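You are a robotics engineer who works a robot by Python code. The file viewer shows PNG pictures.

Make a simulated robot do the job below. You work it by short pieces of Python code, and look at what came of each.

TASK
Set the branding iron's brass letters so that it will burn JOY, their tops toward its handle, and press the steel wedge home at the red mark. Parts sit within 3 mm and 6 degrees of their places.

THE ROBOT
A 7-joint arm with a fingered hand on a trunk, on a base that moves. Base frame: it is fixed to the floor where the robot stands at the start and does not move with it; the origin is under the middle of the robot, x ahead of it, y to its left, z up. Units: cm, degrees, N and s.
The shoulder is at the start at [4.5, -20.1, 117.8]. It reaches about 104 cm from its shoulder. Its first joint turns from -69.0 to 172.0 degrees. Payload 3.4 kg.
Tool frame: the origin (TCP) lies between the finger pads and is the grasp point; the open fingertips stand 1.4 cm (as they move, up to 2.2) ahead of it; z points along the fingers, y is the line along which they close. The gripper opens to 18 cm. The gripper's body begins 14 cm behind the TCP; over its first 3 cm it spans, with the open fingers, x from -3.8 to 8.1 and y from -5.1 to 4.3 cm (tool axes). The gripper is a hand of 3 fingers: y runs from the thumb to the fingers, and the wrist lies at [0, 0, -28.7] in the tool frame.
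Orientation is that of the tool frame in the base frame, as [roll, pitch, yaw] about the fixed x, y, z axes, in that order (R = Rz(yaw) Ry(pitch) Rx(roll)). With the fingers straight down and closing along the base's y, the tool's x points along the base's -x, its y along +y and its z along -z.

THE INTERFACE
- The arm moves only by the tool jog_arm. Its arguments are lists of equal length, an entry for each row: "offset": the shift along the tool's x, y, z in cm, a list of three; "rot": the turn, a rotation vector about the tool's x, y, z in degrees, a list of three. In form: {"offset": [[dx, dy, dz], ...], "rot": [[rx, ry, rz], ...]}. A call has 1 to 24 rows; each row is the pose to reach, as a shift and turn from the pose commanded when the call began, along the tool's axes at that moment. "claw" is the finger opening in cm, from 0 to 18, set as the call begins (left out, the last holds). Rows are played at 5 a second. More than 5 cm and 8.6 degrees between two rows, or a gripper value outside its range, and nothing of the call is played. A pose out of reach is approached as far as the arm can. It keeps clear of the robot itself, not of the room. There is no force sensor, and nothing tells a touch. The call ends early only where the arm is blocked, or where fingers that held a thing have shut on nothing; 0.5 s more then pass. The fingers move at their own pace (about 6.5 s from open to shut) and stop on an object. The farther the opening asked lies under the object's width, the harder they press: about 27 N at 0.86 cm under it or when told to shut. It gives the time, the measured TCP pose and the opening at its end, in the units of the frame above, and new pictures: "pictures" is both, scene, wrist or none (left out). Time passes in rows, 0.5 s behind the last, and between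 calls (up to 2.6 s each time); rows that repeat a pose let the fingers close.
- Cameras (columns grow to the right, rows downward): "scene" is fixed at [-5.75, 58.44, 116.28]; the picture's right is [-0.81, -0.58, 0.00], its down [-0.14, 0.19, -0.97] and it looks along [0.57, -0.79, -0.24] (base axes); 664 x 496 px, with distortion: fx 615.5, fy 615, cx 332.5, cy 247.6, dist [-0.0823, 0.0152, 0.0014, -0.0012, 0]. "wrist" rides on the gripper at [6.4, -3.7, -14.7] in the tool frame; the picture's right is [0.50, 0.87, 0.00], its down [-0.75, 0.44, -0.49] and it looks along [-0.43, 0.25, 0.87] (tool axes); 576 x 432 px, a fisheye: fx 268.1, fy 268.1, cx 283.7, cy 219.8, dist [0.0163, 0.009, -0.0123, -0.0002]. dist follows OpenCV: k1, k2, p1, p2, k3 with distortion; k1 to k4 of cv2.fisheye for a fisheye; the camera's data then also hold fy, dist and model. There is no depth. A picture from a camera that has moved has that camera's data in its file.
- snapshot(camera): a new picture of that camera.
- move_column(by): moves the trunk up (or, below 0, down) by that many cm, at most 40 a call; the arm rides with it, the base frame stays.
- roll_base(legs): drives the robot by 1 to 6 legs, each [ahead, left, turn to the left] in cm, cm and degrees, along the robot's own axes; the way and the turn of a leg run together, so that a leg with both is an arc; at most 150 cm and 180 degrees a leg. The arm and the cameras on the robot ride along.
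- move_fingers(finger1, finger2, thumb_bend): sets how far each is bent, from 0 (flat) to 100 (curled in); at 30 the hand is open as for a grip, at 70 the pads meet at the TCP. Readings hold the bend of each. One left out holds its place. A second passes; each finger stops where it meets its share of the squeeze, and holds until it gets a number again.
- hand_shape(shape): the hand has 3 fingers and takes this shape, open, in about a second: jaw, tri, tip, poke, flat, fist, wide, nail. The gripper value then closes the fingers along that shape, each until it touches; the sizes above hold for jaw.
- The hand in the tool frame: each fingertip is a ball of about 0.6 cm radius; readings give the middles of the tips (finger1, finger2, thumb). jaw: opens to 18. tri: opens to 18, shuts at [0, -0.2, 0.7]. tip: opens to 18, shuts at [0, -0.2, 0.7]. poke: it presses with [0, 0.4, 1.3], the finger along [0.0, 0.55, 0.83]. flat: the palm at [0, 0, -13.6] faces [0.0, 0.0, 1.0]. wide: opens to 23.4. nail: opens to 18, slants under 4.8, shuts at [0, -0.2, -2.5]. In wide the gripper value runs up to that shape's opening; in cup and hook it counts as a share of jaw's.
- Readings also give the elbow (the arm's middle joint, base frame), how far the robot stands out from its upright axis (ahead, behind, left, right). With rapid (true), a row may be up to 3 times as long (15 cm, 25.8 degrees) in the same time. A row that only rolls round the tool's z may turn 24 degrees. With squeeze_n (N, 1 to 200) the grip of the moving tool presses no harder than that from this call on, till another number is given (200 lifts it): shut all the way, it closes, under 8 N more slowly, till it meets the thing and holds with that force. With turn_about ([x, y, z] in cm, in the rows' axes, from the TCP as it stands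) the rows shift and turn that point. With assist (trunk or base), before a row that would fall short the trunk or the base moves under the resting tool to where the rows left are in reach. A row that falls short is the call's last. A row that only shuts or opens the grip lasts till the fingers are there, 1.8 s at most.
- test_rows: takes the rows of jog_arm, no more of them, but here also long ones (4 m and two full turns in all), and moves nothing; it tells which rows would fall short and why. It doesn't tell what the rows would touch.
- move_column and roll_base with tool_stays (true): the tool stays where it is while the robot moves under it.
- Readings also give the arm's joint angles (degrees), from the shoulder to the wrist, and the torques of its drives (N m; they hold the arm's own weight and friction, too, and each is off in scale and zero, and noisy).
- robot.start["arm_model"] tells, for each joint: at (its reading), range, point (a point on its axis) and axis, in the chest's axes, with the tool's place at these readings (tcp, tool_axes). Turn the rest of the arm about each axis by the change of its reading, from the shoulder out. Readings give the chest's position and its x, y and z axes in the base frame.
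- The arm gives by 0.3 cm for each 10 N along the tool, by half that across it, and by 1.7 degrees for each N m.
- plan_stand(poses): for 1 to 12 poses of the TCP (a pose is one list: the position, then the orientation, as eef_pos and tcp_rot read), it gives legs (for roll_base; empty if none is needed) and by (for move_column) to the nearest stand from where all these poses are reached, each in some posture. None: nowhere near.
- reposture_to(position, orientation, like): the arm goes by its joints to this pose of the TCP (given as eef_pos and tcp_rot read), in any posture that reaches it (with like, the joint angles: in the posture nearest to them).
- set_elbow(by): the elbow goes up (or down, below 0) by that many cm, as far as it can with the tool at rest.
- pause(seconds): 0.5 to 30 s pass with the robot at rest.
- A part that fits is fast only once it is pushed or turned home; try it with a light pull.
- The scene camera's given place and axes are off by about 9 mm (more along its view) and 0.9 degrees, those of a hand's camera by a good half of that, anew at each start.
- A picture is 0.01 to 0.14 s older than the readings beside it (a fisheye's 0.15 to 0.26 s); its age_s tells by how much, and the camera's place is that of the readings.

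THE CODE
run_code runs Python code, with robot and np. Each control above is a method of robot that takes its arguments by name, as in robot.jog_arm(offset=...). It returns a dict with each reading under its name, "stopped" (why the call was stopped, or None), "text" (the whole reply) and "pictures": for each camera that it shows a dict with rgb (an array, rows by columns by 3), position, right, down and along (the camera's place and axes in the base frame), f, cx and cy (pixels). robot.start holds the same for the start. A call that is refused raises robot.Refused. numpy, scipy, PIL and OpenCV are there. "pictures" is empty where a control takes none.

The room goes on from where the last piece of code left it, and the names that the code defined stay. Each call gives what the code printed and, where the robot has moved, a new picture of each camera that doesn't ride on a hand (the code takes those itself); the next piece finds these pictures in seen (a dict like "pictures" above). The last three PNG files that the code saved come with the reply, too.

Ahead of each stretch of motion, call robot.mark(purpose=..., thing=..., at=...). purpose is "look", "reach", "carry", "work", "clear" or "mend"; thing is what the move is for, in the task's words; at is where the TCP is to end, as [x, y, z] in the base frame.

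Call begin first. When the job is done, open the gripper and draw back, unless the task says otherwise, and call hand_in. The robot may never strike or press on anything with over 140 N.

Request:
begin()

```text
The code runs in /workdir/runs/start0.
t: 0.0
eef_pos: [40.29, -33.82, 115.59]
tcp_rot: [180.0, 0.1, 179.9]
grip_width: 18.01
shape: jaw
bend: [30.0, 30.0, 30.0]
fingertips: [[8.25, 4.79, 0.76], [-8.29, 4.85, 0.66], [0.01, -9.64, 0.71]]
joint angles: [4.3, 130.4, 12.6, 105.2, -48.4, 88.8, 109.8]
joint torques: [9.42, 13.98, 6.59, -4.6, 0.85, 0.01, 0.0]
elbow: [7.83, -48.64, 143.1]
trunk travel left (down, up): [-28.6, 25.6]
robot x, y, heading: [0.17, 0.08, 0.3]
stands out: [49.5, 25.5, 23.6, 58.0]
chest position: [2.85, -0.51, 117.89]
chest axes: [[0.9962, 0.0004, -0.0868], [0.0, 1.0, 0.0052], [0.0868, -0.0051, 0.9962]]
at 0 s; pictures: scene
```

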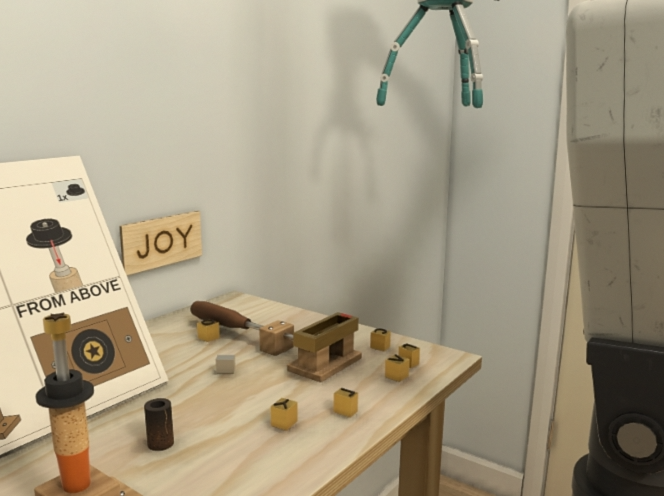

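```python
from PIL import Image
import cv2, json
print(robot.start.keys())
print(robot.start['arm_model'])
s=robot.snapshot(camera='scene'); w=robot.snapshot(camera='wrist')
print(s['text'])
S0=s['pictures']['scene']; W0=w['pictures']['wrist']
print({k:v for k,v in S0.items() if k!='rgb'})
print({k:v for k,v in W0.items() if k!='rgb'})
Image.fromarray(S0['rgb']).crop((170,270,490,450)).resize((1600,900),Image.LANCZOS).save('s.png')
Image.fromarray(W0['rgb']).resize((1152,864),Image.LANCZOS).save('w.png')
```

```text
dict_keys(['stopped', 'text', 't', 'eef_pos', 'tcp_rot', 'grip_width', 'shape', 'bend', 'fingertips', 'joint angles', 'joint torques', 'elbow', 'trunk travel left (down, up)', 'robot x, y, heading', 'stands out', 'chest position', 'chest axes', 'pictures', 'arm_model'])
{'at': [4.25, 130.44, 12.61, 105.24, -48.43, 88.84, 109.78], 'range': [[-66.0, 170.0], [-23.0, 147.0], [-147.0, 147.0], [2.0, 144.0], [-164.0, 164.0], [-115.0, 115.0], [-172.0, 172.0]], 'point': [[1.75, -12.0, 0.11], [1.74, -19.49, 0.14], [1.17, -28.24, 7.66], [2.91, -48.19, 25.95], [14.25, -46.59, 28.85], [34.73, -32.21, 30.04], [35.21, -32.26, 24.56]], 'axis': [[-0.0004, -1.0, 0.0051], [-0.9971, 0.0001, -0.0762], [-0.0498, -0.7577, 0.6507], [-0.274, 0.6369, 0.7206], [0.9398, 0.3366, 0.0598], [-0.3347, 0.9415, -0.0387], [0.0882, -0.0096, -0.9961]], 'slides': [False, False, False, False, False, False, False], 'tcp': [37.26, -32.49, 1.43], 'tool_axes': [[-0.9961, 0.0016, -0.0883], [0.0024, 1.0, -0.0094], [0.0882, -0.0096, -0.9961]]}
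taken
{'position': array([ -5.75,  58.44, 116.28]), 'right': array([-0.8112, -0.5848,  0.    ]), 'down': array([-0.1375,  0.1908, -0.9719]), 'along': array([ 0.5684, -0.7884, -0.2352]), 'f': 615.5, 'cx': 332.5, 'cy': 247.6, 'fy': 615.0, 'dist': array([-0.0823,  0.0152,  0.0014, -0.0012,  0.    ]), 'model': 'radial', 'age_s': 0.059}
{'position': array([ 33.86, -37.43, 130.39]), 'right': array([-0.4978,  0.8673,  0.0016]), 'down': array([0.7556, 0.4329, 0.4915]), 'along': array([ 0.4257,  0.2458, -0.8708]), 'f': 268.1, 'cx': 283.7, 'cy': 219.8, 'fy': 268.1, 'dist': array([ 0.0163,  0.009 , -0.0123, -0.0002]), 'model': 'fisheye', 'age_s': 0.212}
at 0 s; pictures: s.png, w.png
```

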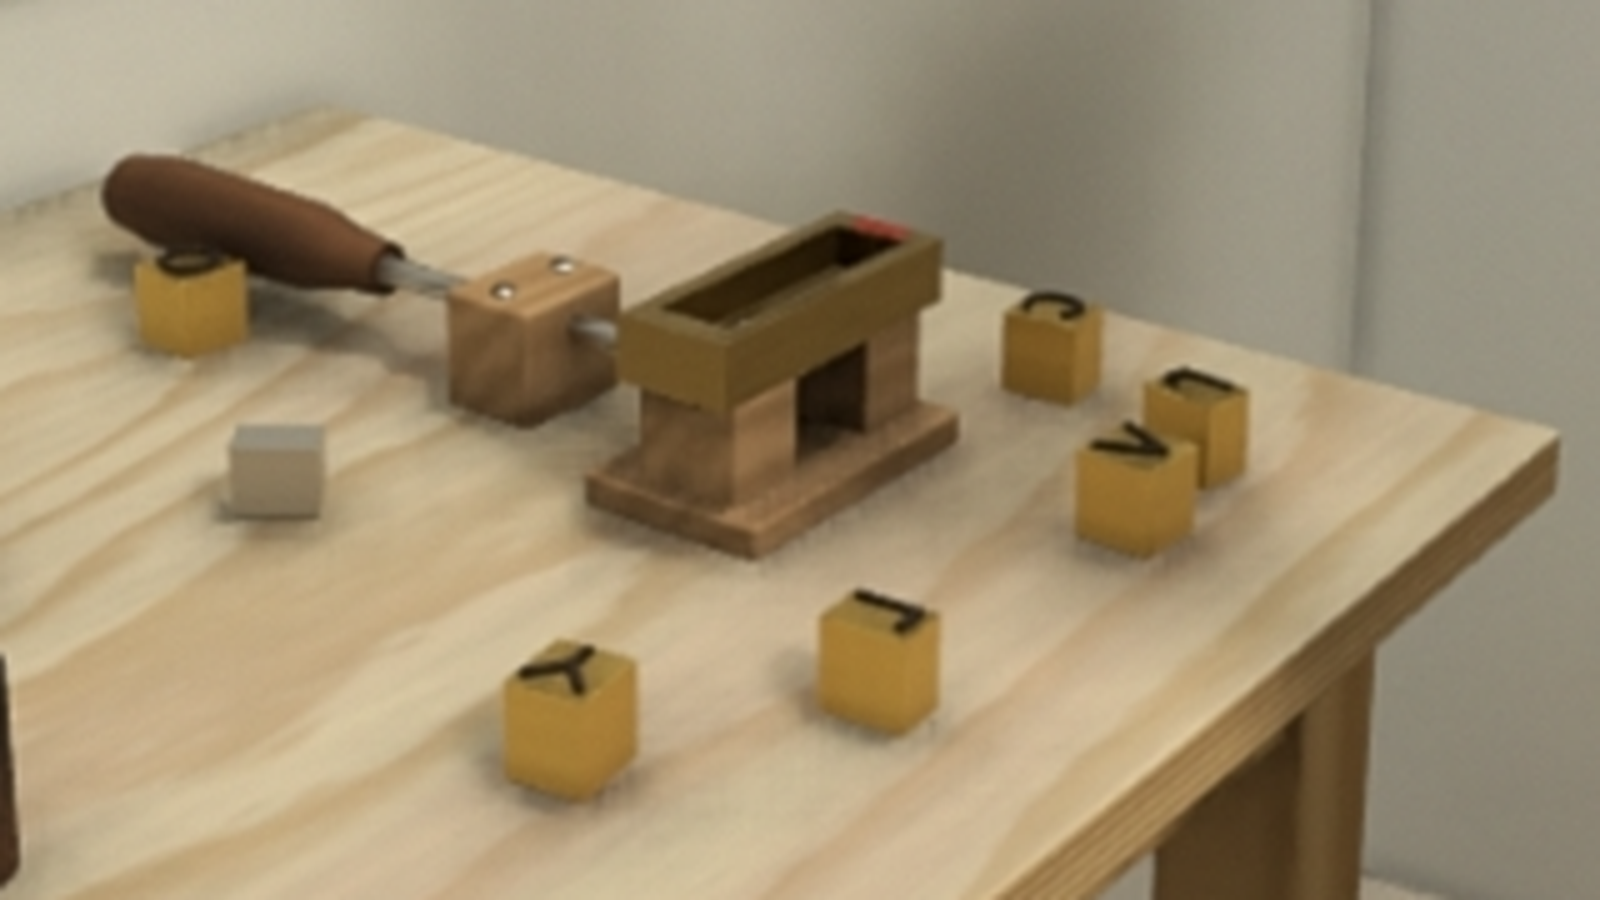

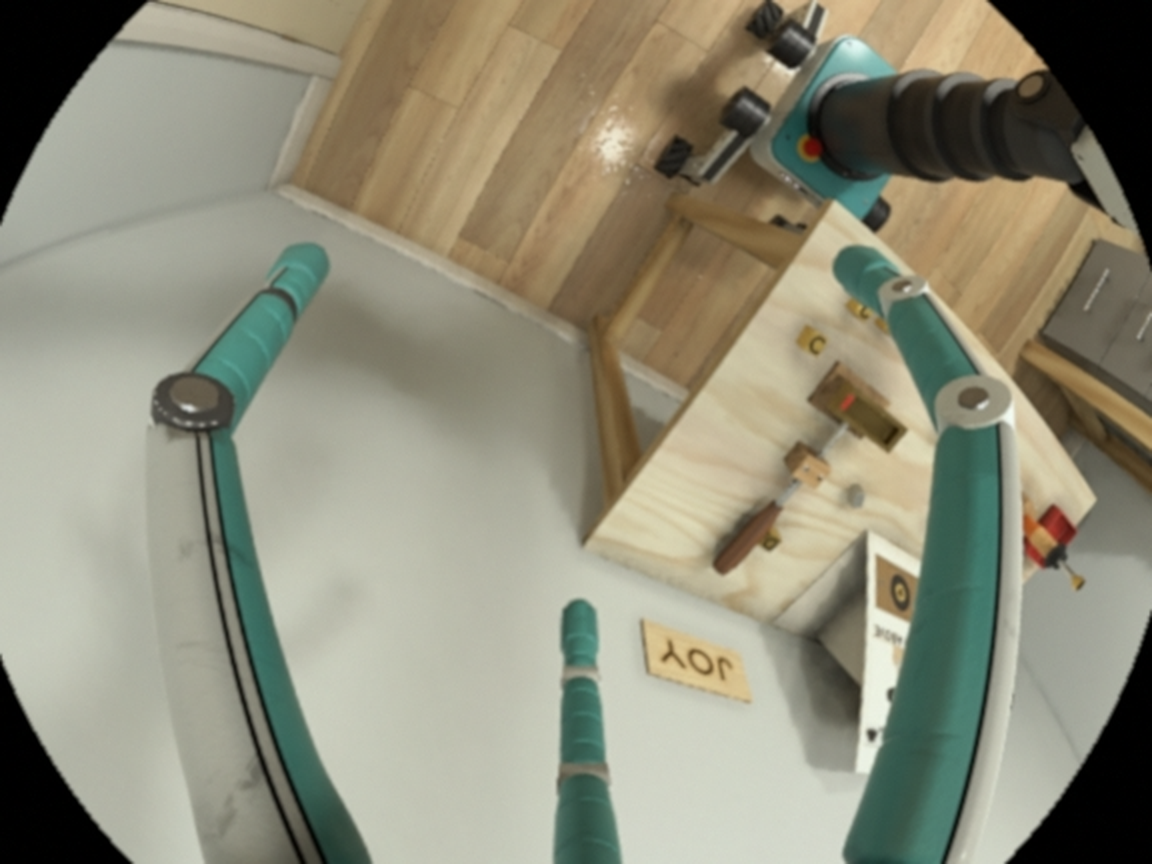

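```python
from scipy.spatial.transform import Rotation as Rot
from scipy.optimize import least_squares
np.set_printoptions(precision=2,suppress=True,linewidth=150)
def Kmat(c): return np.array([[c['f'],0,c['cx']],[0,c['fy'],c['cy']],[0,0,1.]])
def Rcam(c):
    M=np.array([c['right'],c['down'],c['along']],float).T
    u,s_,vt=np.linalg.svd(M); return u@vt
def ray(c,uv):
    p=np.array(uv,float).reshape(-1,1,2)
    if c['model']=='fisheye': n=cv2.fisheye.undistortPoints(p,Kmat(c),np.array(c['dist'],float))
    else: n=cv2.undistortPoints(p,Kmat(c),np.array(c['dist'],float))
    n=n.reshape(-1,2); d=np.c_[n,np.ones(len(n))]@Rcam(c).T
    d/=np.linalg.norm(d,axis=1)[:,None]
    return d[0] if np.ndim(uv)==1 else d
def proj(c,P):
    P=np.array(P,float); Q=(P.reshape(-1,3)-c['position'])@Rcam(c)
    if c['model']=='fisheye':
        r=np.hypot(Q[:,0],Q[:,1]); th=np.arctan2(r,Q[:,2]); k=c['dist']
        td=th*(1+k[0]*th**2+k[1]*th**4+k[2]*th**6+k[3]*th**8)
        x=Q[:,0]/np.maximum(r,1e-9)*td; y=Q[:,1]/np.maximum(r,1e-9)*td
    else:
        a=Q[:,0]/Q[:,2]; b=Q[:,1]/Q[:,2]; k1,k2,p1,p2,k3=c['dist']; r2=a*a+b*b
        m=1+k1*r2+k2*r2**2+k3*r2**3
        x=a*m+2*p1*a*b+p2*(r2+2*a*a); y=b*m+p1*(r2+2*b*b)+2*p2*a*b
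    o=np.c_[x*c['f']+c['cx'],y*c['fy']+c['cy']]
    return o[0] if P.ndim==1 else o
def onz(c,uv,z):
    d=ray(c,uv); p=np.array(c['position'])
    t=(z-p[2])/d[...,2]
    return p+d*np.expand_dims(t,-1)
def tri(*obs):
    A=np.zeros((3,3)); b=np.zeros(3); L=[]
    for c,uv in obs:
        d=ray(c,uv); M=np.eye(3)-np.outer(d,d); A+=M; b+=M@c['position']; L.append((M,c['position']))
    P=np.linalg.solve(A,b)
    return P,[round(float(np.linalg.norm(M@(P-p))),2) for M,p in L]
def crop(c,box,scale,name):
    x0,y0,x1,y1=box
    Image.fromarray(c['rgb']).crop(box).resize(((x1-x0)*scale,(y1-y0)*scale),Image.BICUBIC).save(name)
sc=lambda u,v:(170+(u+.5)/5-.5,270+(v+.5)/5-.5)
wc=lambda u,v:((u+.5)/2-.5,(v+.5)/2-.5)
for n,a,b in [('corner near',(1560,432),(833,200)),('corner far',(325,105),(585,543)),('red',(880,229),(847,402)),('C',(1053,305),(816,344)),('O',(190,260),(771,543)),('wedge',(278,435),(857,496))]:
    print(n,tri((S0,sc(*a)),(W0,wc(*b))))
crop(W0,(340,130,480,300),7,'w.png')
crop(S0,(0,140,220,496),4,'s.png')
```

```text
corner near (array([ 22.87, -15.45,  82.68]), [0.12, 0.12])
corner far (array([ 68.22, -15.35,  83.24]), [0.47, 0.47])
red (array([37.68, -4.8 , 88.51]), [0.02, 0.02])
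C (array([35.21, -9.6 , 85.41]), [0.02, 0.02])
O (array([56.13,  2.44, 85.64]), [0.22, 0.22])
wedge (array([46.3 ,  8.5 , 84.89]), [0.42, 0.42])
at 0 s; pictures: w.png, s.png
```

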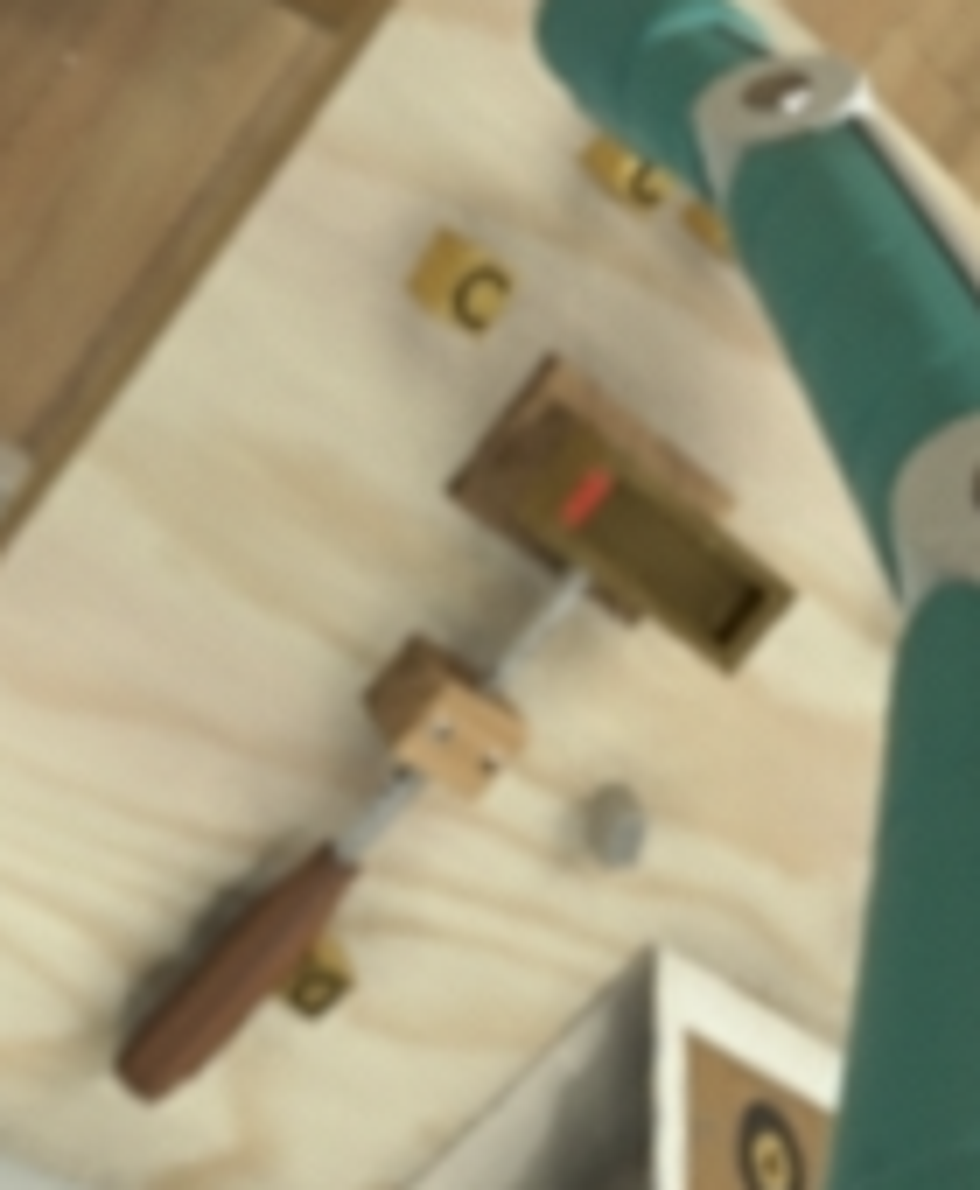

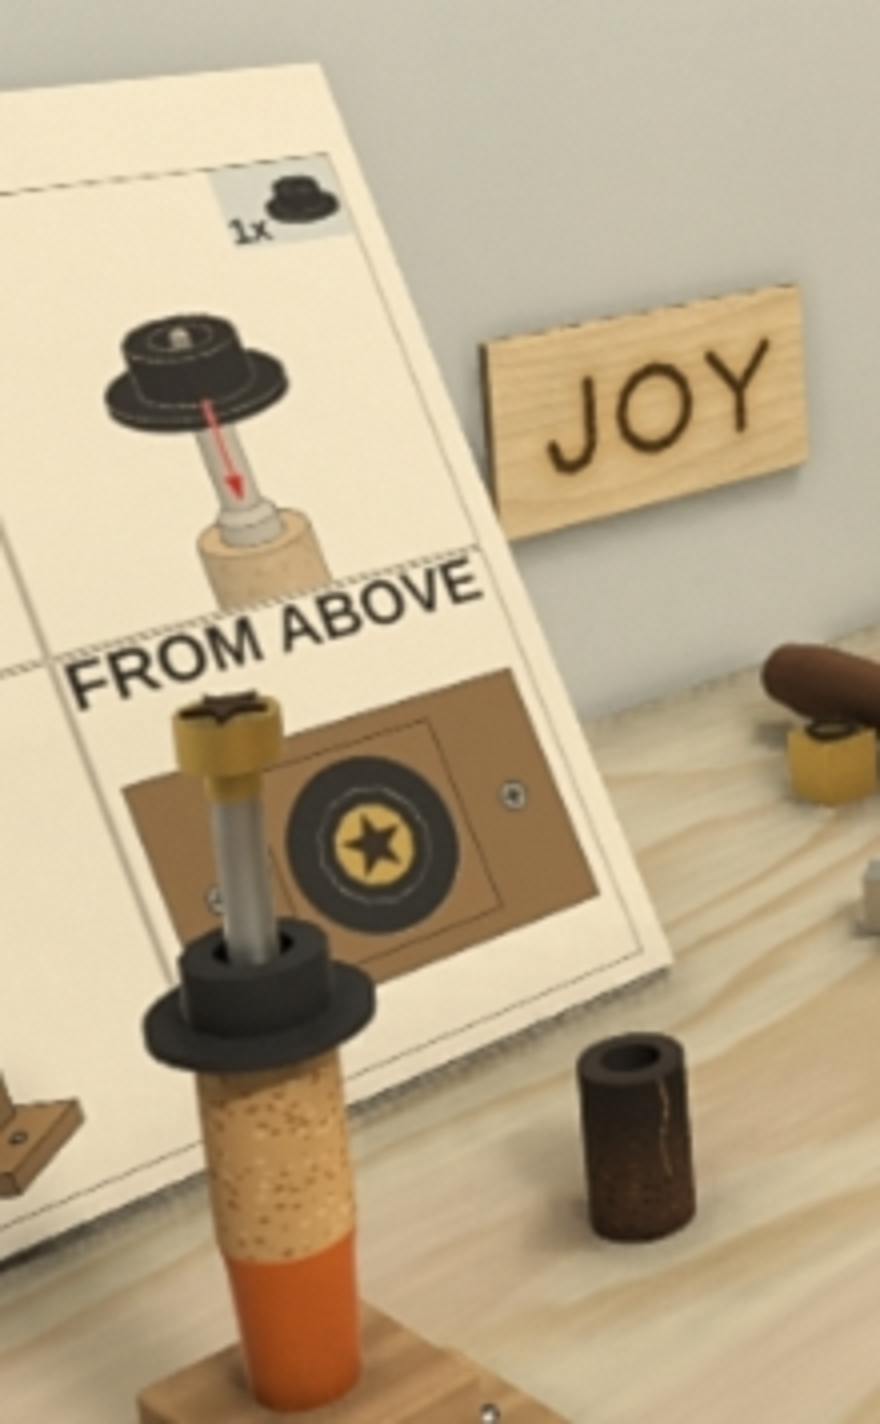

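```python
def avgsnap(cam,n=6):
    cs=[robot.snapshot(camera=cam)['pictures'][cam] for i in range(n)]
    c=dict(cs[-1]); a=np.mean([x['rgb'].astype(float) for x in cs],0)
    print('noise',np.std(cs[0]['rgb'].astype(float)-cs[-1]['rgb']))
    c['rgb']=np.clip(a+.5,0,255).astype(np.uint8); return c
S0=avgsnap('scene')
def topview(c,z,xr,yr,ppc,name=None,grid=0):
    # up = +x, right = -y
    xs=np.arange(xr[1],xr[0],-1/ppc); ys=np.arange(yr[1],yr[0],-1/ppc)
    X,Y=np.meshgrid(xs,ys,indexing='ij')
    uv=proj(c,np.c_[X.ravel(),Y.ravel(),np.full(X.size,z)]).reshape(X.shape+(2,)).astype(np.float32)
    im=cv2.remap(c['rgb'],uv[...,0],uv[...,1],cv2.INTER_CUBIC)
    if grid:
        for x in np.arange(np.ceil(xr[0]/grid)*grid,xr[1],grid):
            r=int(round((xr[1]-x)*ppc)); cv2.line(im,(0,r),(12,r),(0,0,255),1); cv2.putText(im,'%g'%x,(14,r+4),0,.45,(0,0,255),1)
        for y in np.arange(np.ceil(yr[0]/grid)*grid,yr[1],grid):
            q=int(round((yr[1]-y)*ppc)); cv2.line(im,(q,0),(q,12),(0,0,255),1); cv2.putText(im,'%g'%y,(q-8,26),0,.45,(0,0,255),1)
    if name: Image.fromarray(im).save(name)
    return im
for n,a,z in [('Y',(568,670),85.5),('L',(882,610),85.5),('V',(1135,443),85.5),('J',(1197,383),85.5),('C',(1053,307),85.5),('O',(190,260),85.5),('wedge',(278,437),84.9),
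  ('h1',(618,316),88.5),('h2',(728,341),88.5),('h3',(943,240),88.5),('h4',(840,211),88.5),('b1',(586,505),83),('b2',(755,558),83),('b3',(958,440),83),('Ybot',(578,802),83),('Ybot',(505,775),83),('Ybot',(637,755),83),('handle end',(120,190),86)]:
    print(n,onz(S0,sc(*a),z))
print('board',onz(S0,(168,382),83),onz(S0,(0,454),83),'cyl',onz(S0,(160,443),83))
topview(S0,85.5,(20,72),(-18,32),20,'s.png',5)
```

```text
noise 1.1065617445191576
Y [32.41 14.28 85.5 ]
L [28.65  8.21 85.5 ]
V [28.65 -2.68 85.5 ]
J [29.25 -6.87 85.5 ]
C [35.05 -9.28 85.5 ]
O [56.85  2.01 85.5 ]
wedge [46.9   8.38 84.9 ]
h1 [39.39  4.04 88.5 ]
h2 [36.22  3.75 88.5 ]
h3 [35.91 -5.09 88.5 ]
h4 [39.4  -5.36 88.5 ]
b1 [40.77  3.76 83.  ]
b2 [35.51  3.67 83.  ]
b3 [35.36 -5.09 83.  ]
Ybot [31.63 14.96 83.  ]
Ybot [33.58 15.02 83.  ]
Ybot [31.86 12.73 83.  ]
handle end [61.96  0.02 86.  ]
board [50.3  14.82 83.  ] [50.93 35.3  83.  ] cyl [40.07 24.35 83.  ]
at 0 s; pictures: s.png
```

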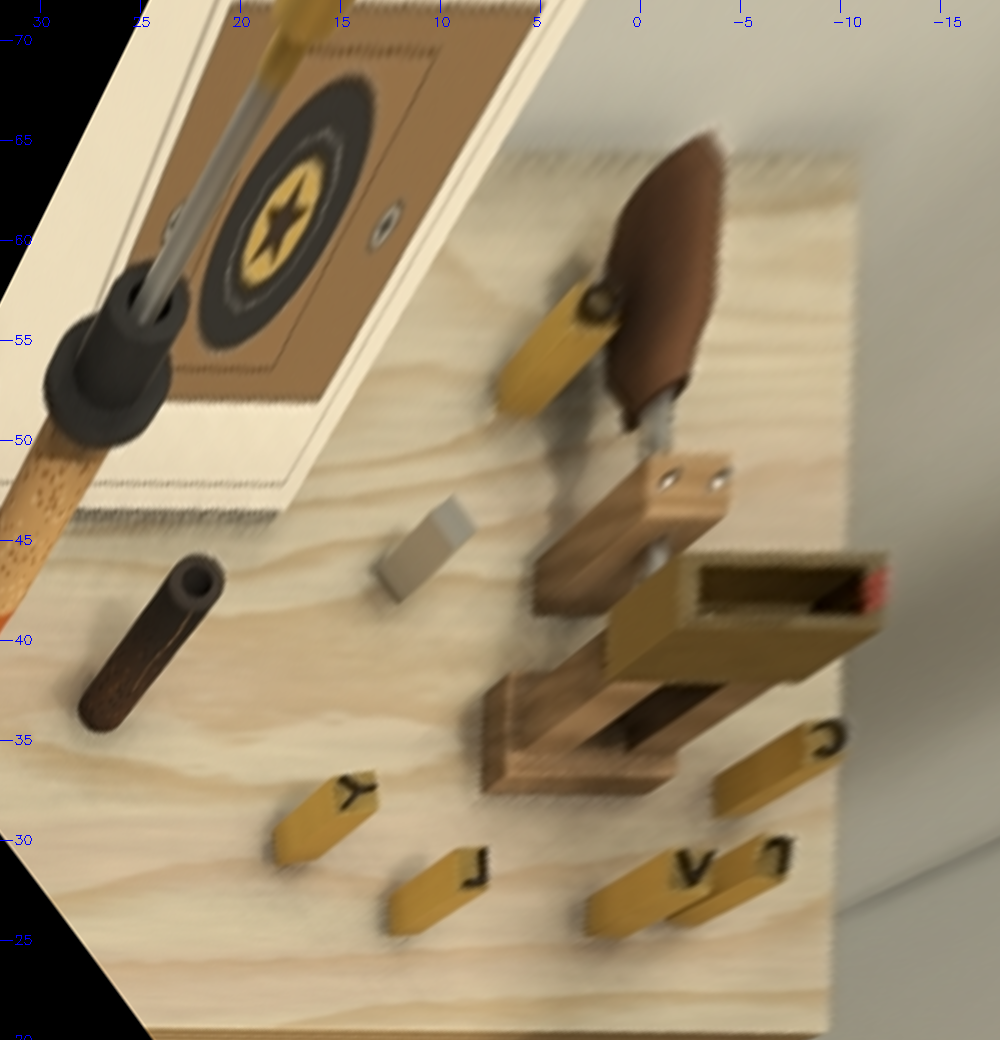

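```python
ims=[]
for n,(x,y,z) in dict(Y=(32.4,14.3,85.5),L=(28.65,8.2,85.5),J=(29.25,-6.9,85.5),C=(35,-9.3,85.5),O=(56.85,2,85.5),W=(46.2,9.2,85.4)).items():
    ims.append(topview(S0,z,(x-2.5,x+2.5),(y-2.5,y+2.5),80,None,1)[:400,:400])
Image.fromarray(np.vstack([np.hstack(ims[:3]),np.hstack(ims[3:])])).save('a.png')
crop(S0,(280,300,380,390),12,'b.png')
crop(S0,(180,295,270,385),12,'c.png')
```

```text
at 0 s; pictures: a.png, b.png, c.png
```

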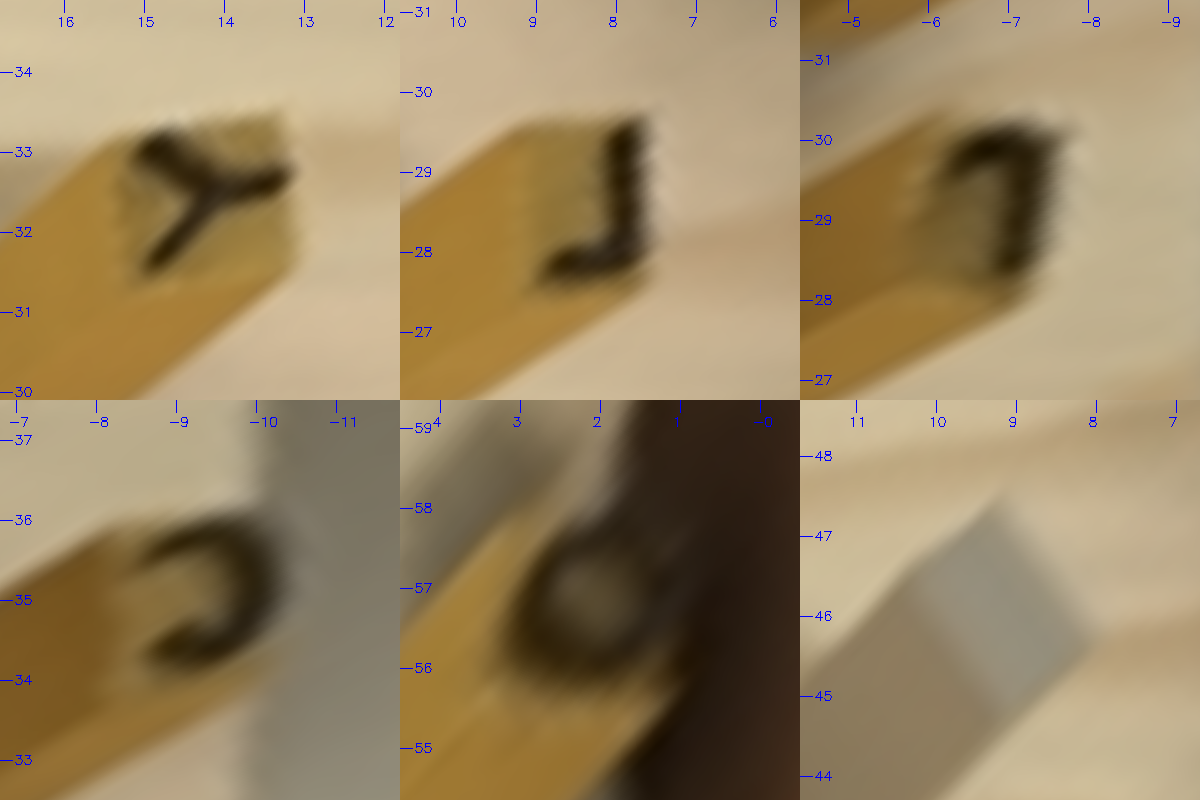

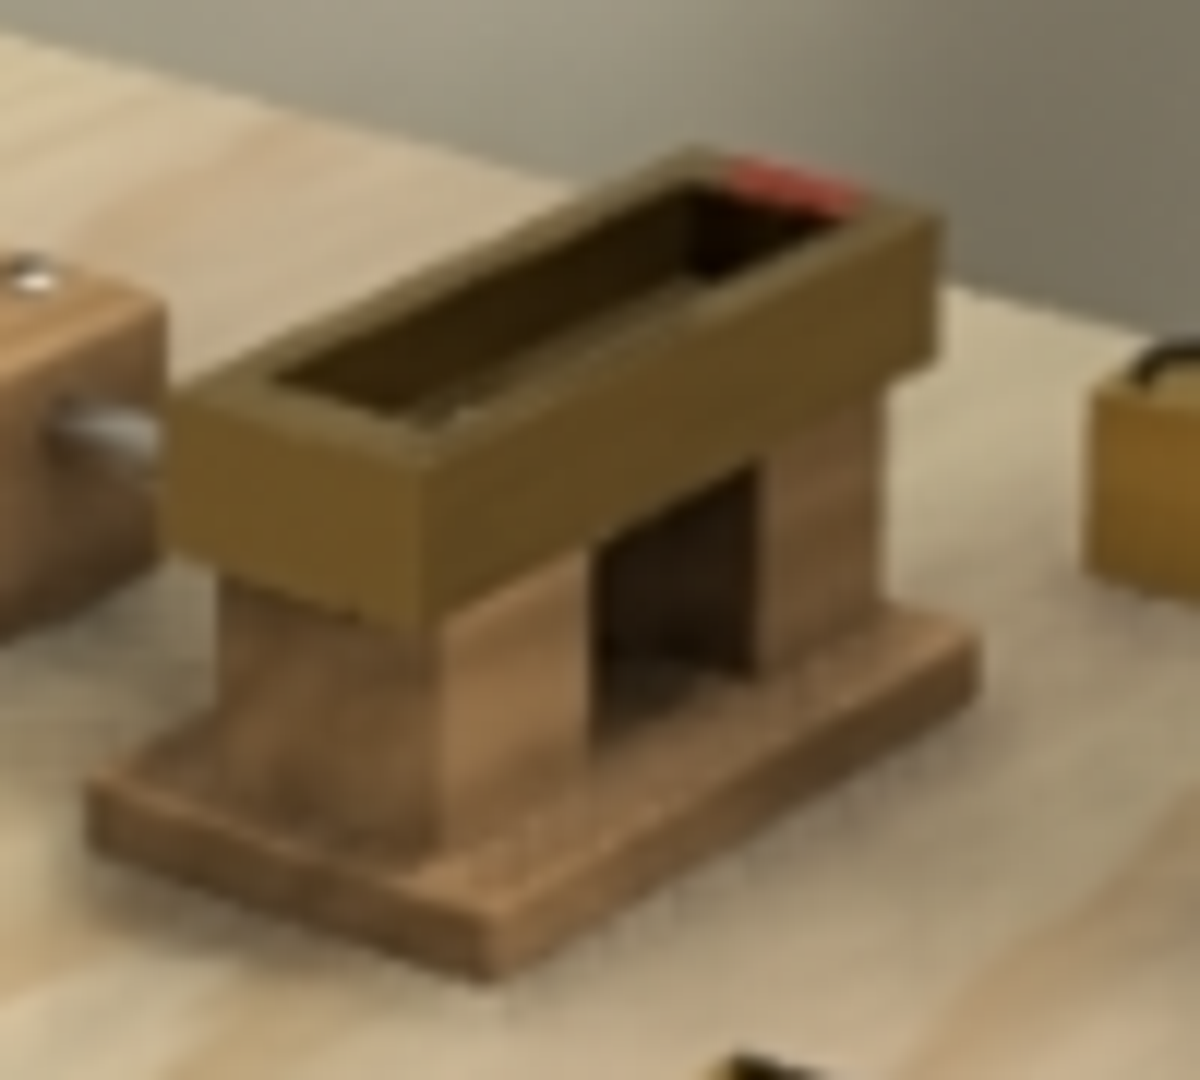

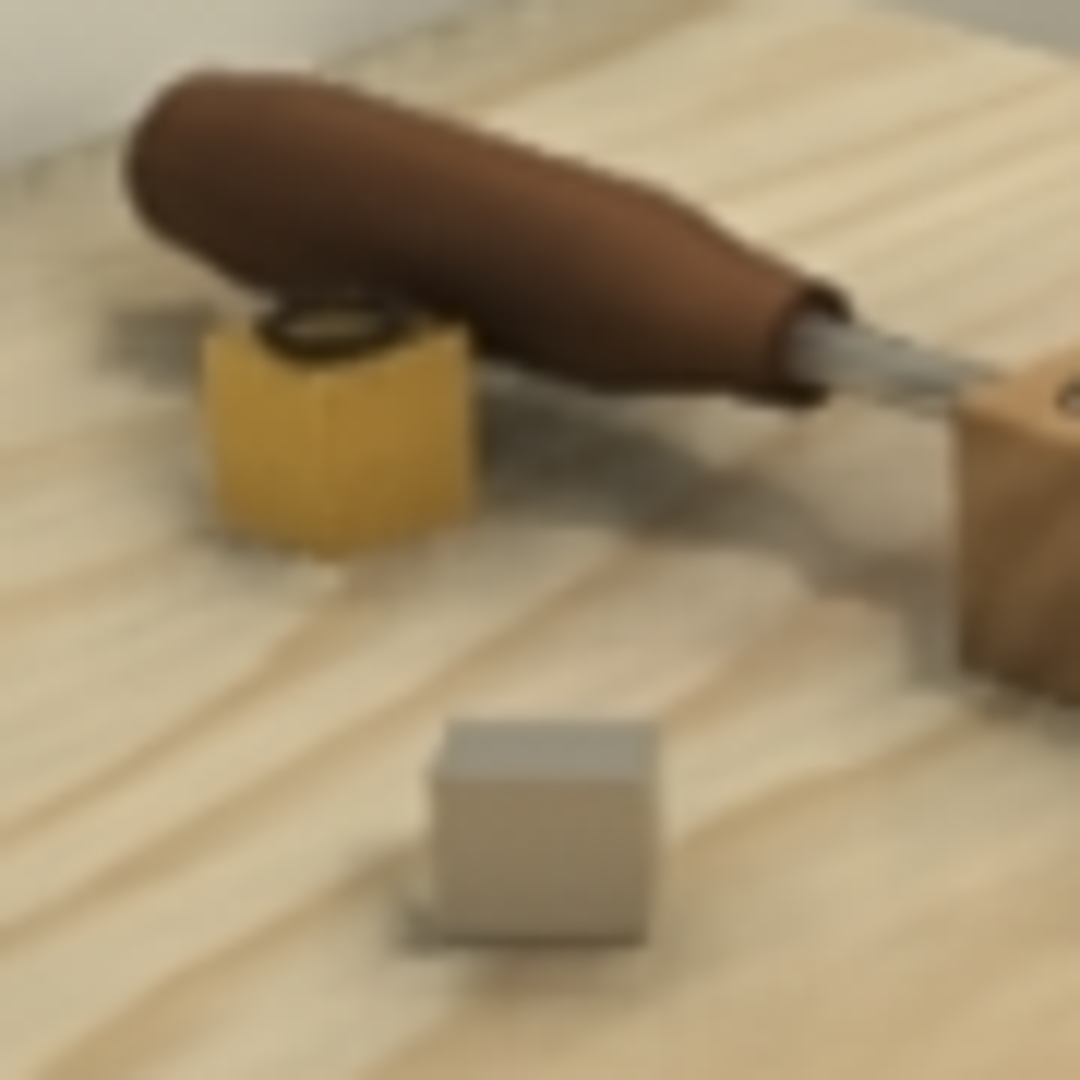

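```python
def Rpose(rpy): return Rot.from_euler('xyz',rpy,degrees=True).as_matrix()
def Rpsi(psi): return Rpose([180,0,180+psi])
def psi_of(R): return np.degrees(np.arctan2(-R[0,1],R[1,1]))
cmdP=np.array(robot.start['eef_pos'],float); cmdR=Rpose(robot.start['tcp_rot']); cmdpsi=0.
last=robot.start
def rows_for(poses):
    off=[(cmdR.T@(np.array(p)-cmdP)).tolist() for p,R in poses]
    rot=[Rot.from_matrix(cmdR.T@R).as_rotvec(degrees=True).tolist() for p,R in poses]
    return off,rot
def test(poses):
    o,r=rows_for(poses); t=robot.test_rows(offset=o,rot=r); print(t['text']); return t
P=[[32.3,14.4,85.3,180,0,283-360],[37.7,2,90,180,0,180],[37.7,-4,90,180,0,180],[29.2,-6.7,85.3,180,0,-10],[56.3,2.8,85.3,180,0,160],[56.3,2.8,85.3,180,0,-110],[46.2,9.2,85,180,0,213-360]]
print(robot.plan_stand(poses=P)['text'])
test([([35,-3,102],Rpsi(50)),([32.3,14.4,93],Rpsi(103)),([32.3,14.4,85.3],Rpsi(103)),([37.7,2,93],Rpsi(0)),([37.7,2,90],Rpsi(0)),([56.3,2.8,85.3],Rpsi(-20)),([56.3,2.8,85.3],Rpsi(70)),([37.7,0,90],Rpsi(0)),([33,-3,92],Rpsi(85)),([29.2,-6.7,85.3],Rpsi(170)),([33,-3,92],Rpsi(85)),([37.7,-2,90],Rpsi(0)),([46.2,9.2,85],Rpsi(33)),([37.7,-4,90],Rpsi(0))])
```

```text
legs: []
by: 0.0
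would fall short: row 2, 3, 4, 5, 6, 7, 8, 9, 10, 11, 12, 13, 14 (row 2: joint 2 at its end (1 is at the shoulder); short by 19.8 cm and 53.0 degrees; another posture of the arm reaches the last pose; with assist the robot looks for a place from which the rows are in reach)
fingertips at the last pose, as now bent (base frame): [[29.2, 1.1, 89.5], [45.8, 1.1, 89.5], [37.5, -13.3, 89.5]]
at 0 s; pictures: scene
```

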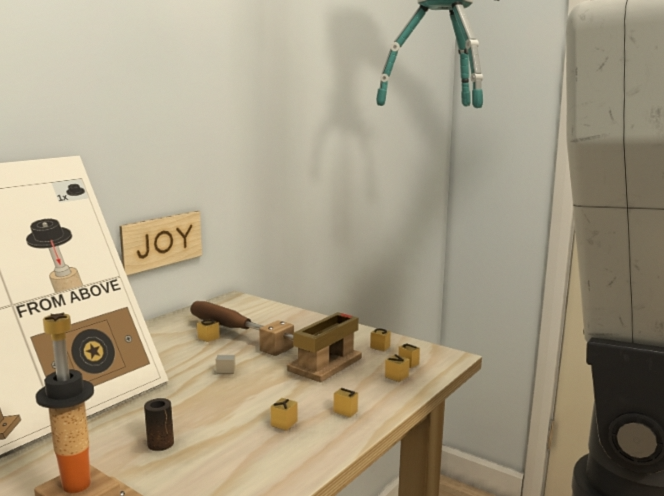

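```python
AM=robot.start['arm_model']; q0=np.array(AM['at']); rng=np.array(AM['range'])
AP=np.array(AM['point']); AA=np.array(AM['axis']); AA/=np.linalg.norm(AA,axis=1)[:,None]
def fk(q,chest=None,axes=None):
    chest=np.array(last['chest position'] if chest is None else chest); C=np.array(last['chest axes'] if axes is None else axes).T
    R=np.eye(3); t=np.zeros(3); pts=[]
    for i in range(7):
        pts.append(R@AP[i]+t)
        Ri=Rot.from_rotvec(AA[i]*np.radians(q[i]-q0[i])).as_matrix()
        t=t+R@(AP[i]-Ri@AP[i]); R=R@Ri
    return chest+C@(R@np.array(AM['tcp'])+t), C@R@np.array(AM['tool_axes']).T, chest+np.array(pts)@C.T
print(fk(q0))
def ik(p,R,qs,chest=None,w=0.002,ez=None):
    def f(q):
        P_,R_,pts=fk(q,chest)
        return np.r_[P_-p,Rot.from_matrix(R.T@R_).as_rotvec(degrees=True)*.5,w*(q-qs),[] if ez is None else [0.1*(pts[3,2]-ez)]]
    r=least_squares(f,np.clip(qs,rng[:,0]+.1,rng[:,1]-.1),bounds=(rng[:,0],rng[:,1]))
    return r.x,np.linalg.norm(r.fun[:6])
def sim(way,chest=None,q=None,p=None,ps=0):
    q=q0.copy() if q is None else q; 
    if p is None: p=fk(q,chest)[0]
    for P_,psi in way:
        for s_ in np.linspace(0,1,7)[1:]:
            q,e=ik(p+(np.array(P_)-p)*s_,Rpsi(ps+(psi-ps)*s_),q,chest)
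        p=np.array(P_,float); ps=psi
        print(P_,psi,q.round(0),round(e,2),fk(q,chest)[2][3].round(0))
way=[([35,-3,102],50),([32.3,14.4,85.3],103),([37.7,2,90],0),([56.3,2.8,85.3],-20),([37.7,0,90],0),([29.2,-6.7,85.3],170),([37.7,-2,90],0),([46.2,9.2,85],33),([37.7,-4,90],0)]
ch=np.array(last['chest position'])
for d in ([0,0,0],[0,0,20],[0,20,0],[0,20,15],[-5,25,0]):
    print(d); sim(way,ch+d)
```

```text
(array([ 40.09, -32.99, 115.91]), array([[-1.,  0.,  0.],
       [ 0.,  1., -0.],
       [-0., -0., -1.]]), array([[  4.6 , -12.51, 117.79],
       [  4.6 , -20.  , 117.78],
       [  4.68, -28.79, 125.27],
       [  8.  , -48.83, 143.24],
       [ 19.55, -47.24, 145.15],
       [ 40.06, -32.86, 144.63],
       [ 40.06, -32.88, 139.13]]))
[0, 0, 0]
[35, -3, 102] 50 [-52. 147.  74. 121. -64.  80. 121.] 0.01 [ 33. -38. 136.]
[32.3, 14.4, 85.3] 103 [-66. 147.  66. 127. -82.  53.  75.] 14.23 [ 37. -38. 128.]
[37.7, 2, 90] 0 [-66. 147.  71. 120. -79.  69. 172.] 4.16 [ 37. -38. 128.]
[56.3, 2.8, 85.3] -20 [-66. 147.  60.  99. -75.  58. 168.] 8.76 [ 37. -39. 127.]
[37.7, 0, 90] 0 [-66. 147.  71. 120. -79.  71. 172.] 2.76 [ 37. -38. 128.]
[29.2, -6.7, 85.3] 170 [-66. 146.  63. 135. -89.  68.  17.] 0.0 [ 37. -39. 127.]
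[37.7, -2, 90] 0 [-66. 147.  70. 120. -80.  73. 172.] 1.38 [ 37. -38. 128.]
[46.2, 9.2, 85] 33 [-66. 147.  63. 112. -79.  55. 129.] 10.99 [ 37. -39. 128.]
[37.7, -4, 90] 0 [-64. 147.  68. 120. -79.  73. 172.] 0.21 [ 37. -38. 129.]
[0, 0, 20]
[35, -3, 102] 50 [-66. 147.  58. 125. -88.  60. 127.] 2.75 [ 37. -39. 147.]
[32.3, 14.4, 85.3] 103 [-66. 147.  43. 125. -93.  31.  71.] 22.35 [ 37. -39. 147.]
[37.7, 2, 90] 0 [-66. 147.  43. 120. -92.  39. 170.] 11.27 [ 37. -39. 147.]
[56.3, 2.8, 85.3] -20 [-66. 147.  38. 102. -75.  31. 164.] 17.2 [ 37. -39. 146.]
[37.7, 0, 90] 0 [-66. 147.  42. 120. -92.  39. 170.] 9.96 [ 37. -39. 146.]
[29.2, -6.7, 85.3] 170 [ -66.  147.   31.  128. -107.   34.   13.] 9.12 [ 37. -40. 146.]
[37.7, -2, 90] 0 [-66. 147.  41. 120. -93.  40. 170.] 8.68 [ 37. -39. 146.]
[46.2, 9.2, 85] 33 [-66. 147.  41. 113. -84.  31. 125.] 19.41 [ 37. -39. 146.]
[37.7, -4, 90] 0 [-66. 147.  40. 120. -93.  40. 170.] 7.42 [ 37. -39. 146.]
[0, 20, 0]
[35, -3, 102] 50 [-10. 127.  22. 128. -59.  72.  85.] 0.0 [ 14. -30. 140.]
[32.3, 14.4, 85.3] 103 [-66. 147.  63. 130. -87.  67.  79.] 0.17 [ 37. -19. 128.]
[37.7, 2, 90] 0 [-55. 124.  56. 127. -81.  74. 154.] 0.0 [ 26. -30. 128.]
[56.3, 2.8, 85.3] -20 [-66. 140.  55.  91. -75.  68. 154.] 0.0 [ 35. -23. 126.]
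[37.7, 0, 90] 0 [-53. 121.  54. 127. -82.  74. 151.] 0.0 [ 24. -32. 128.]
[29.2, -6.7, 85.3] 170 [-53.  99.  48. 139. -94.  80. -24.] 0.0 [ 13. -38. 120.]
[37.7, -2, 90] 0 [-52. 117.  52. 127. -82.  76. 148.] 0.0 [ 22. -33. 127.]
[46.2, 9.2, 85] 33 [-65. 141.  58. 109. -81.  67. 121.] 0.0 [ 35. -22. 127.]
[37.7, -4, 90] 0 [-51. 113.  52. 126. -83.  78. 145.] 0.0 [ 20. -34. 126.]
[0, 20, 15]
[35, -3, 102] 50 [-31. 131.  19. 131. -78.  52.  96.] 0.0 [ 22. -29. 152.]
[32.3, 14.4, 85.3] 103 [ -66.  147.   39.  126. -100.   41.   76.] 6.43 [ 37. -19. 141.]
[37.7, 2, 90] 0 [-63. 137.  37. 121. -95.  50. 162.] 0.0 [ 33. -25. 142.]
[56.3, 2.8, 85.3] -20 [-66. 147.  31.  92. -67.  39. 150.] 3.6 [ 37. -20. 141.]
[37.7, 0, 90] 0 [-55. 142.  25. 122. -91.  41. 160.] 0.0 [ 33. -23. 146.]
[29.2, -6.7, 85.3] 170 [ -55.  147.    8.  130. -118.   26.   15.] 0.0 [ 34. -21. 147.]
[37.7, -2, 90] 0 [-57. 134.  28. 121. -93.  46. 156.] 0.0 [ 30. -27. 144.]
[46.2, 9.2, 85] 33 [-66. 147.  36. 107. -84.  40. 120.] 4.16 [ 37. -19. 141.]
[37.7, -4, 90] 0 [-55. 132.  25. 121. -92.  45. 152.] 0.0 [ 29. -28. 144.]
[-5, 25, 0]
[35, -3, 102] 50 [-12. 124.  20. 118. -61.  75.  76.] 0.0 [  9. -26. 138.]
[32.3, 14.4, 85.3] 103 [-50. 147.  42. 125. -78.  53.  62.] 0.0 [ 28. -14. 135.]
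[37.7, 2, 90] 0 [-33. 135.  22. 118. -66.  55. 134.] 0.0 [ 19. -21. 138.]
[56.3, 2.8, 85.3] -20 [-57. 147.  33.  81. -55.  58. 136.] 0.0 [ 30. -14. 131.]
[37.7, 0, 90] 0 [-34. 129.  25. 118. -71.  60. 134.] 0.0 [ 18. -24. 136.]
[29.2, -6.7, 85.3] 170 [-26. 101.  20. 128. -90.  75. -37.] 0.0 [  6. -33. 123.]
[37.7, -2, 90] 0 [-31. 127.  22. 117. -71.  60. 130.] 0.0 [ 16. -25. 135.]
[46.2, 9.2, 85] 33 [-53. 146.  37. 102. -66.  55. 104.] 0.0 [ 29. -15. 133.]
[37.7, -4, 90] 0 [-30. 124.  20. 116. -71.  62. 128.] 0.0 [ 15. -26. 135.]
at 0 s; pictures: none, as the robot has not moved
```

```python
for d,ez in (([0,0,0],118),([0,0,0],126),([0,0,12],122)):
    print(d,ez)
    q,e=ik(np.array([35,-3,102.]),Rpsi(50),np.array([100,30,-100,120,-70,80,110.]),ch+d,ez=ez+8)
    sim(way,ch+d,q=q,p=np.array([35,-3,102.]),ps=50)
print('random')
rs=np.random.RandomState(0)
for i in range(14):
    q,e=ik(np.array([37.7,0,90.]),Rpsi(0),rs.uniform(rng[:,0],rng[:,1]),ch,ez=120)
    if e<.1: print(q.round(0),fk(q)[2][3])
```

```text
[0, 0, 0] 118
[35, -3, 102] 50 [108.  33. -84. 120. -73.  96. 128.] 0.0 [ 38. -38. 126.]
[32.3, 14.4, 85.3] 103 [ 94.   4. -95. 106. -92.  85.  89.] 0.0 [ 43. -19. 117.]
[37.7, 2, 90] 0 [ 128.   17. -125.  116.  -68.   58.  172.] 0.0 [ 37. -29. 137.]
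[56.3, 2.8, 85.3] -20 [ 116.   12. -129.   81.  -62.   62.  165.] 0.0 [ 41. -26. 129.]
[37.7, 0, 90] 0 [ 128.   20. -126.  117.  -69.   58.  171.] 0.0 [ 36. -31. 137.]
[29.2, -6.7, 85.3] 170 [ 119.   31. -122.  135.  -88.   63.   17.] 0.0 [ 37. -38. 130.]
[37.7, -2, 90] 0 [ 132.   21. -130.  119.  -67.   55.  168.] 0.0 [ 35. -32. 138.]
[46.2, 9.2, 85] 33 [ 117.    7. -124.   94.  -67.   60.  131.] 0.0 [ 41. -22. 131.]
[37.7, -4, 90] 0 [ 133.   24. -132.  121.  -68.   55.  167.] 0.0 [ 34. -34. 138.]
[0, 0, 0] 126
[35, -3, 102] 50 [ 125.   33. -102.  120.  -66.   83.  123.] 0.0 [ 34. -39. 134.]
[32.3, 14.4, 85.3] 103 [ 106.    2. -106.  106.  -83.   72.   89.] 0.0 [ 43. -18. 125.]
[37.7, 2, 90] 0 [ 128.   17. -125.  116.  -68.   58.  172.] 0.0 [ 37. -29. 137.]
[56.3, 2.8, 85.3] -20 [ 116.   12. -129.   81.  -62.   62.  165.] 0.0 [ 41. -26. 129.]
[37.7, 0, 90] 0 [ 128.   20. -126.  117.  -69.   58.  171.] 0.0 [ 36. -31. 137.]
[29.2, -6.7, 85.3] 170 [ 119.   31. -122.  135.  -88.   63.   17.] 0.0 [ 37. -38. 130.]
[37.7, -2, 90] 0 [ 132.   21. -130.  119.  -67.   55.  168.] 0.0 [ 35. -32. 138.]
[46.2, 9.2, 85] 33 [ 117.    7. -124.   94.  -67.   60.  131.] 0.0 [ 41. -22. 131.]
[37.7, -4, 90] 0 [ 133.   24. -132.  121.  -68.   55.  167.] 0.0 [ 34. -34. 138.]
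[0, 0, 12] 122
[35, -3, 102] 50 [ 95.  33. -89. 123. -89.  91. 130.] 0.0 [ 39. -39. 130.]
[32.3, 14.4, 85.3] 103 [  83.    3. -102.  101. -105.   80.   88.] 0.0 [ 42. -19. 121.]
[37.7, 2, 90] 0 [  65.   24.  -74.  113. -114.  102.  172.] 0.0 [ 37. -33. 112.]
[56.3, 2.8, 85.3] -20 [  67.   17.  -71.   76. -118.   94.  164.] 0.0 [ 39. -28. 113.]
[37.7, 0, 90] 0 [  65.   28.  -74.  115. -114.  102.  171.] 0.0 [ 36. -35. 113.]
[29.2, -6.7, 85.3] 170 [  79.   38. -101.  129. -114.   82.   14.] 0.0 [ 35. -41. 120.]
[37.7, -2, 90] 0 [  66.   31.  -74.  117. -113.  100.  170.] 0.0 [ 35. -37. 114.]
[46.2, 9.2, 85] 33 [  69.   13.  -81.   89. -115.   92.  130.] 0.0 [ 39. -26. 114.]
[37.7, -4, 90] 0 [  65.   34.  -74.  118. -112.  100.  168.] 0.0 [ 34. -39. 114.]
random
at 0 s; pictures: none, as the robot has not moved
```

```python
way=[([32.3,14.4,85.3],193),([37.7,2,90],90),([56.3,2.8,85.3],70),([37.7,0,90],90),([29.2,-6.7,85.3],260),([37.7,-2,90],90),([46.2,9.2,85],123),([37.7,-4,90],90)]
qA,e=ik(np.array([36,-1,101.]),Rpsi(90),np.array([100,30,-100,120,-70,80,90.]),ch,ez=130)
print(qA,e)
sim(way,ch,q=qA,p=np.array([36,-1,101.]),ps=90)
for s_ in np.linspace(0,1,11):
    P_,R_,pts=fk(q0+(qA-q0)*s_); print(P_,R_[:,2],pts[3])
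topview(W0,0,(-70,90),(-110,110),5,'a.png',20);
```

```text
[115.75  30.36 -93.81 117.5  -70.88  87.84  86.17] 0.00010720556022201938
[32.3, 14.4, 85.3] 193 [ 99.   3. -99. 106. -89.  80.  -1.] 0.0 [ 43. -19. 120.]
[37.7, 2, 90] 90 [ 106.   25. -100.  115.  -83.   81.   89.] 0.0 [ 40. -33. 124.]
[56.3, 2.8, 85.3] 70 [ 100.   19. -103.   80.  -84.   80.   80.] 0.0 [ 42. -29. 120.]
[37.7, 0, 90] 90 [ 106.   28. -101.  117.  -84.   81.   87.] 0.0 [ 40. -35. 124.]
[29.2, -6.7, 85.3] 260 [ 102.   37. -105.  135.  -93.   79.  -73.] 0.0 [ 37. -41. 121.]
[37.7, -2, 90] 90 [ 108.   31. -103.  119.  -83.   80.   86.] 0.0 [ 38. -37. 125.]
[46.2, 9.2, 85] 123 [ 100.   13. -103.   93.  -85.   78.   46.] 0.0 [ 43. -26. 121.]
[37.7, -4, 90] 90 [ 108.   34. -103.  120.  -83.   80.   84.] 0.0 [ 37. -39. 125.]
[ 40.09 -32.99 115.91] [ 0. -0. -1.] [  8.   -48.83 143.24]
[ 38.65 -36.27 113.91] [ 0.05  0.13 -0.99] [  4.17 -53.12 137.62]
[ 38.14 -36.64 110.81] [ 0.08  0.28 -0.96] [  2.75 -56.23 131.01]
[ 38.66 -34.21 107.69] [ 0.08  0.41 -0.91] [  3.94 -58.04 124.39]
[ 39.77 -29.48 105.38] [ 0.05  0.51 -0.86] [  7.52 -58.49 118.75]
[ 40.72 -23.2  104.18] [-0.01  0.57 -0.82] [ 12.95 -57.6  114.93]
[ 40.86 -16.36 103.88] [-0.08  0.57 -0.82] [ 19.39 -55.42 113.47]
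[ 39.95  -9.93 103.85] [-0.14  0.5  -0.85] [ 25.89 -52.06 114.58]
[ 38.31  -4.83 103.46] [-0.15  0.38 -0.91] [ 31.52 -47.7  118.08]
[ 36.69  -1.73 102.42] [-0.11  0.21 -0.97] [ 35.47 -42.51 123.46]
[ 36.  -1. 101.] [ 0. -0. -1.] [ 37.22 -36.7  130.  ]
at 0 s; pictures: a.png
```

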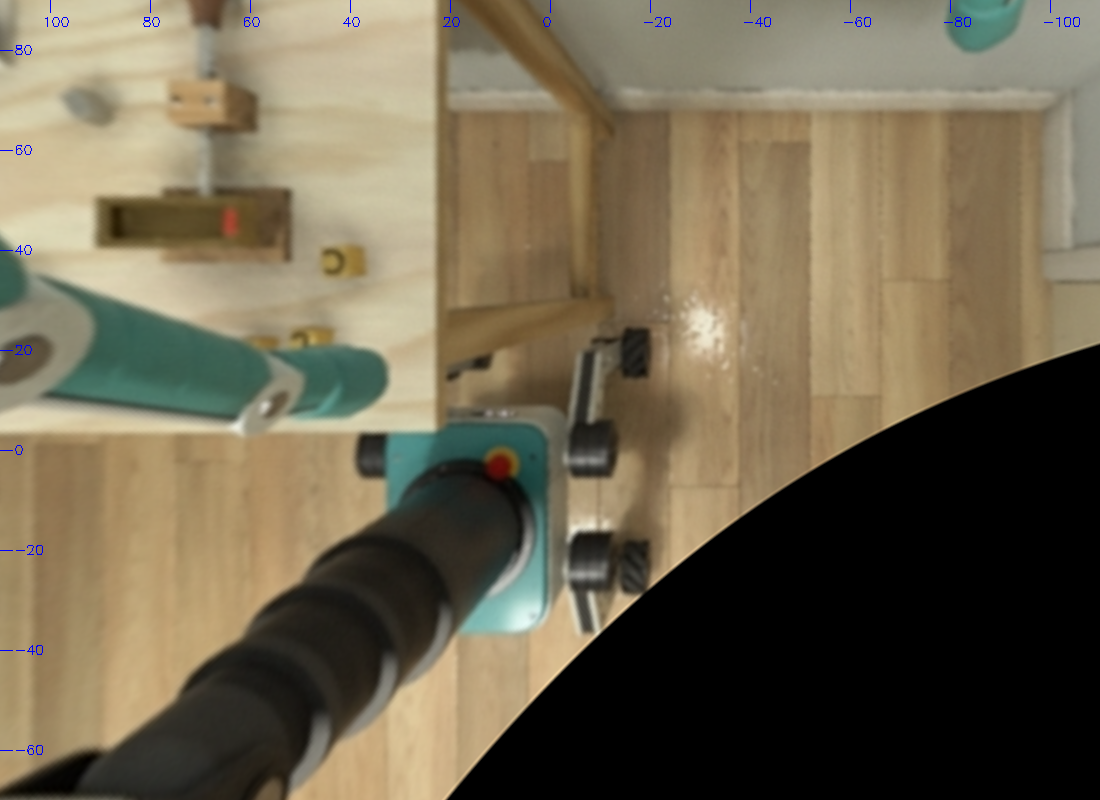

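```python
robot.mark(purpose='reach',thing='brass letter Y',at=[32.3,14.4,85.3])
qA,e=ik(np.array([36,0,98.]),Rpsi(90),qA,ch,ez=129)
last=robot.reposture_to(position=[36,0,98],orientation=[180,0,-90],like=qA.tolist())
print(last['text'])
cmdP=np.array([36,0,98.]); cmdR=Rpsi(90); cmdpsi=90.
V={}
def look(name,n=4,show=True):
    rs_=[robot.snapshot(camera='wrist') for i in range(n)]
    cs=[r['pictures']['wrist'] for r in rs_]
    c=dict(cs[-1]); d=np.abs(cs[0]['rgb'].astype(float)-cs[-1]['rgb']).mean()
    c['rgb']=np.clip(np.mean([x['rgb'].astype(float) for x in cs],0)+.5,0,255).astype(np.uint8)
    c['P']=np.array(last['eef_pos']); c['R']=Rpose(last['tcp_rot']); c['tips']=np.array(last['fingertips']); c['cmdP']=cmdP.copy(); c['cmdR']=cmdR.copy()
    V[name]=c; print('look',name,'diff',round(d,2),'cam in tool',c['R'].T@(c['position']-c['P']))
    if show: crop(c,(0,0,576,432),2,'w.png')
    return c
W1=look('a1')
topview(W1,85.3,(22,66),(-16,22),24,'a.png',5);
```

```text
Traceback (most recent call last):
  File "code9", line 4, in <module>
    last=robot.reposture_to(position=[36,0,98],orientation=[180,0,-90],like=qA.tolist())
Refused: it found no way there; nothing moved
at 0 s; pictures: scene
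```

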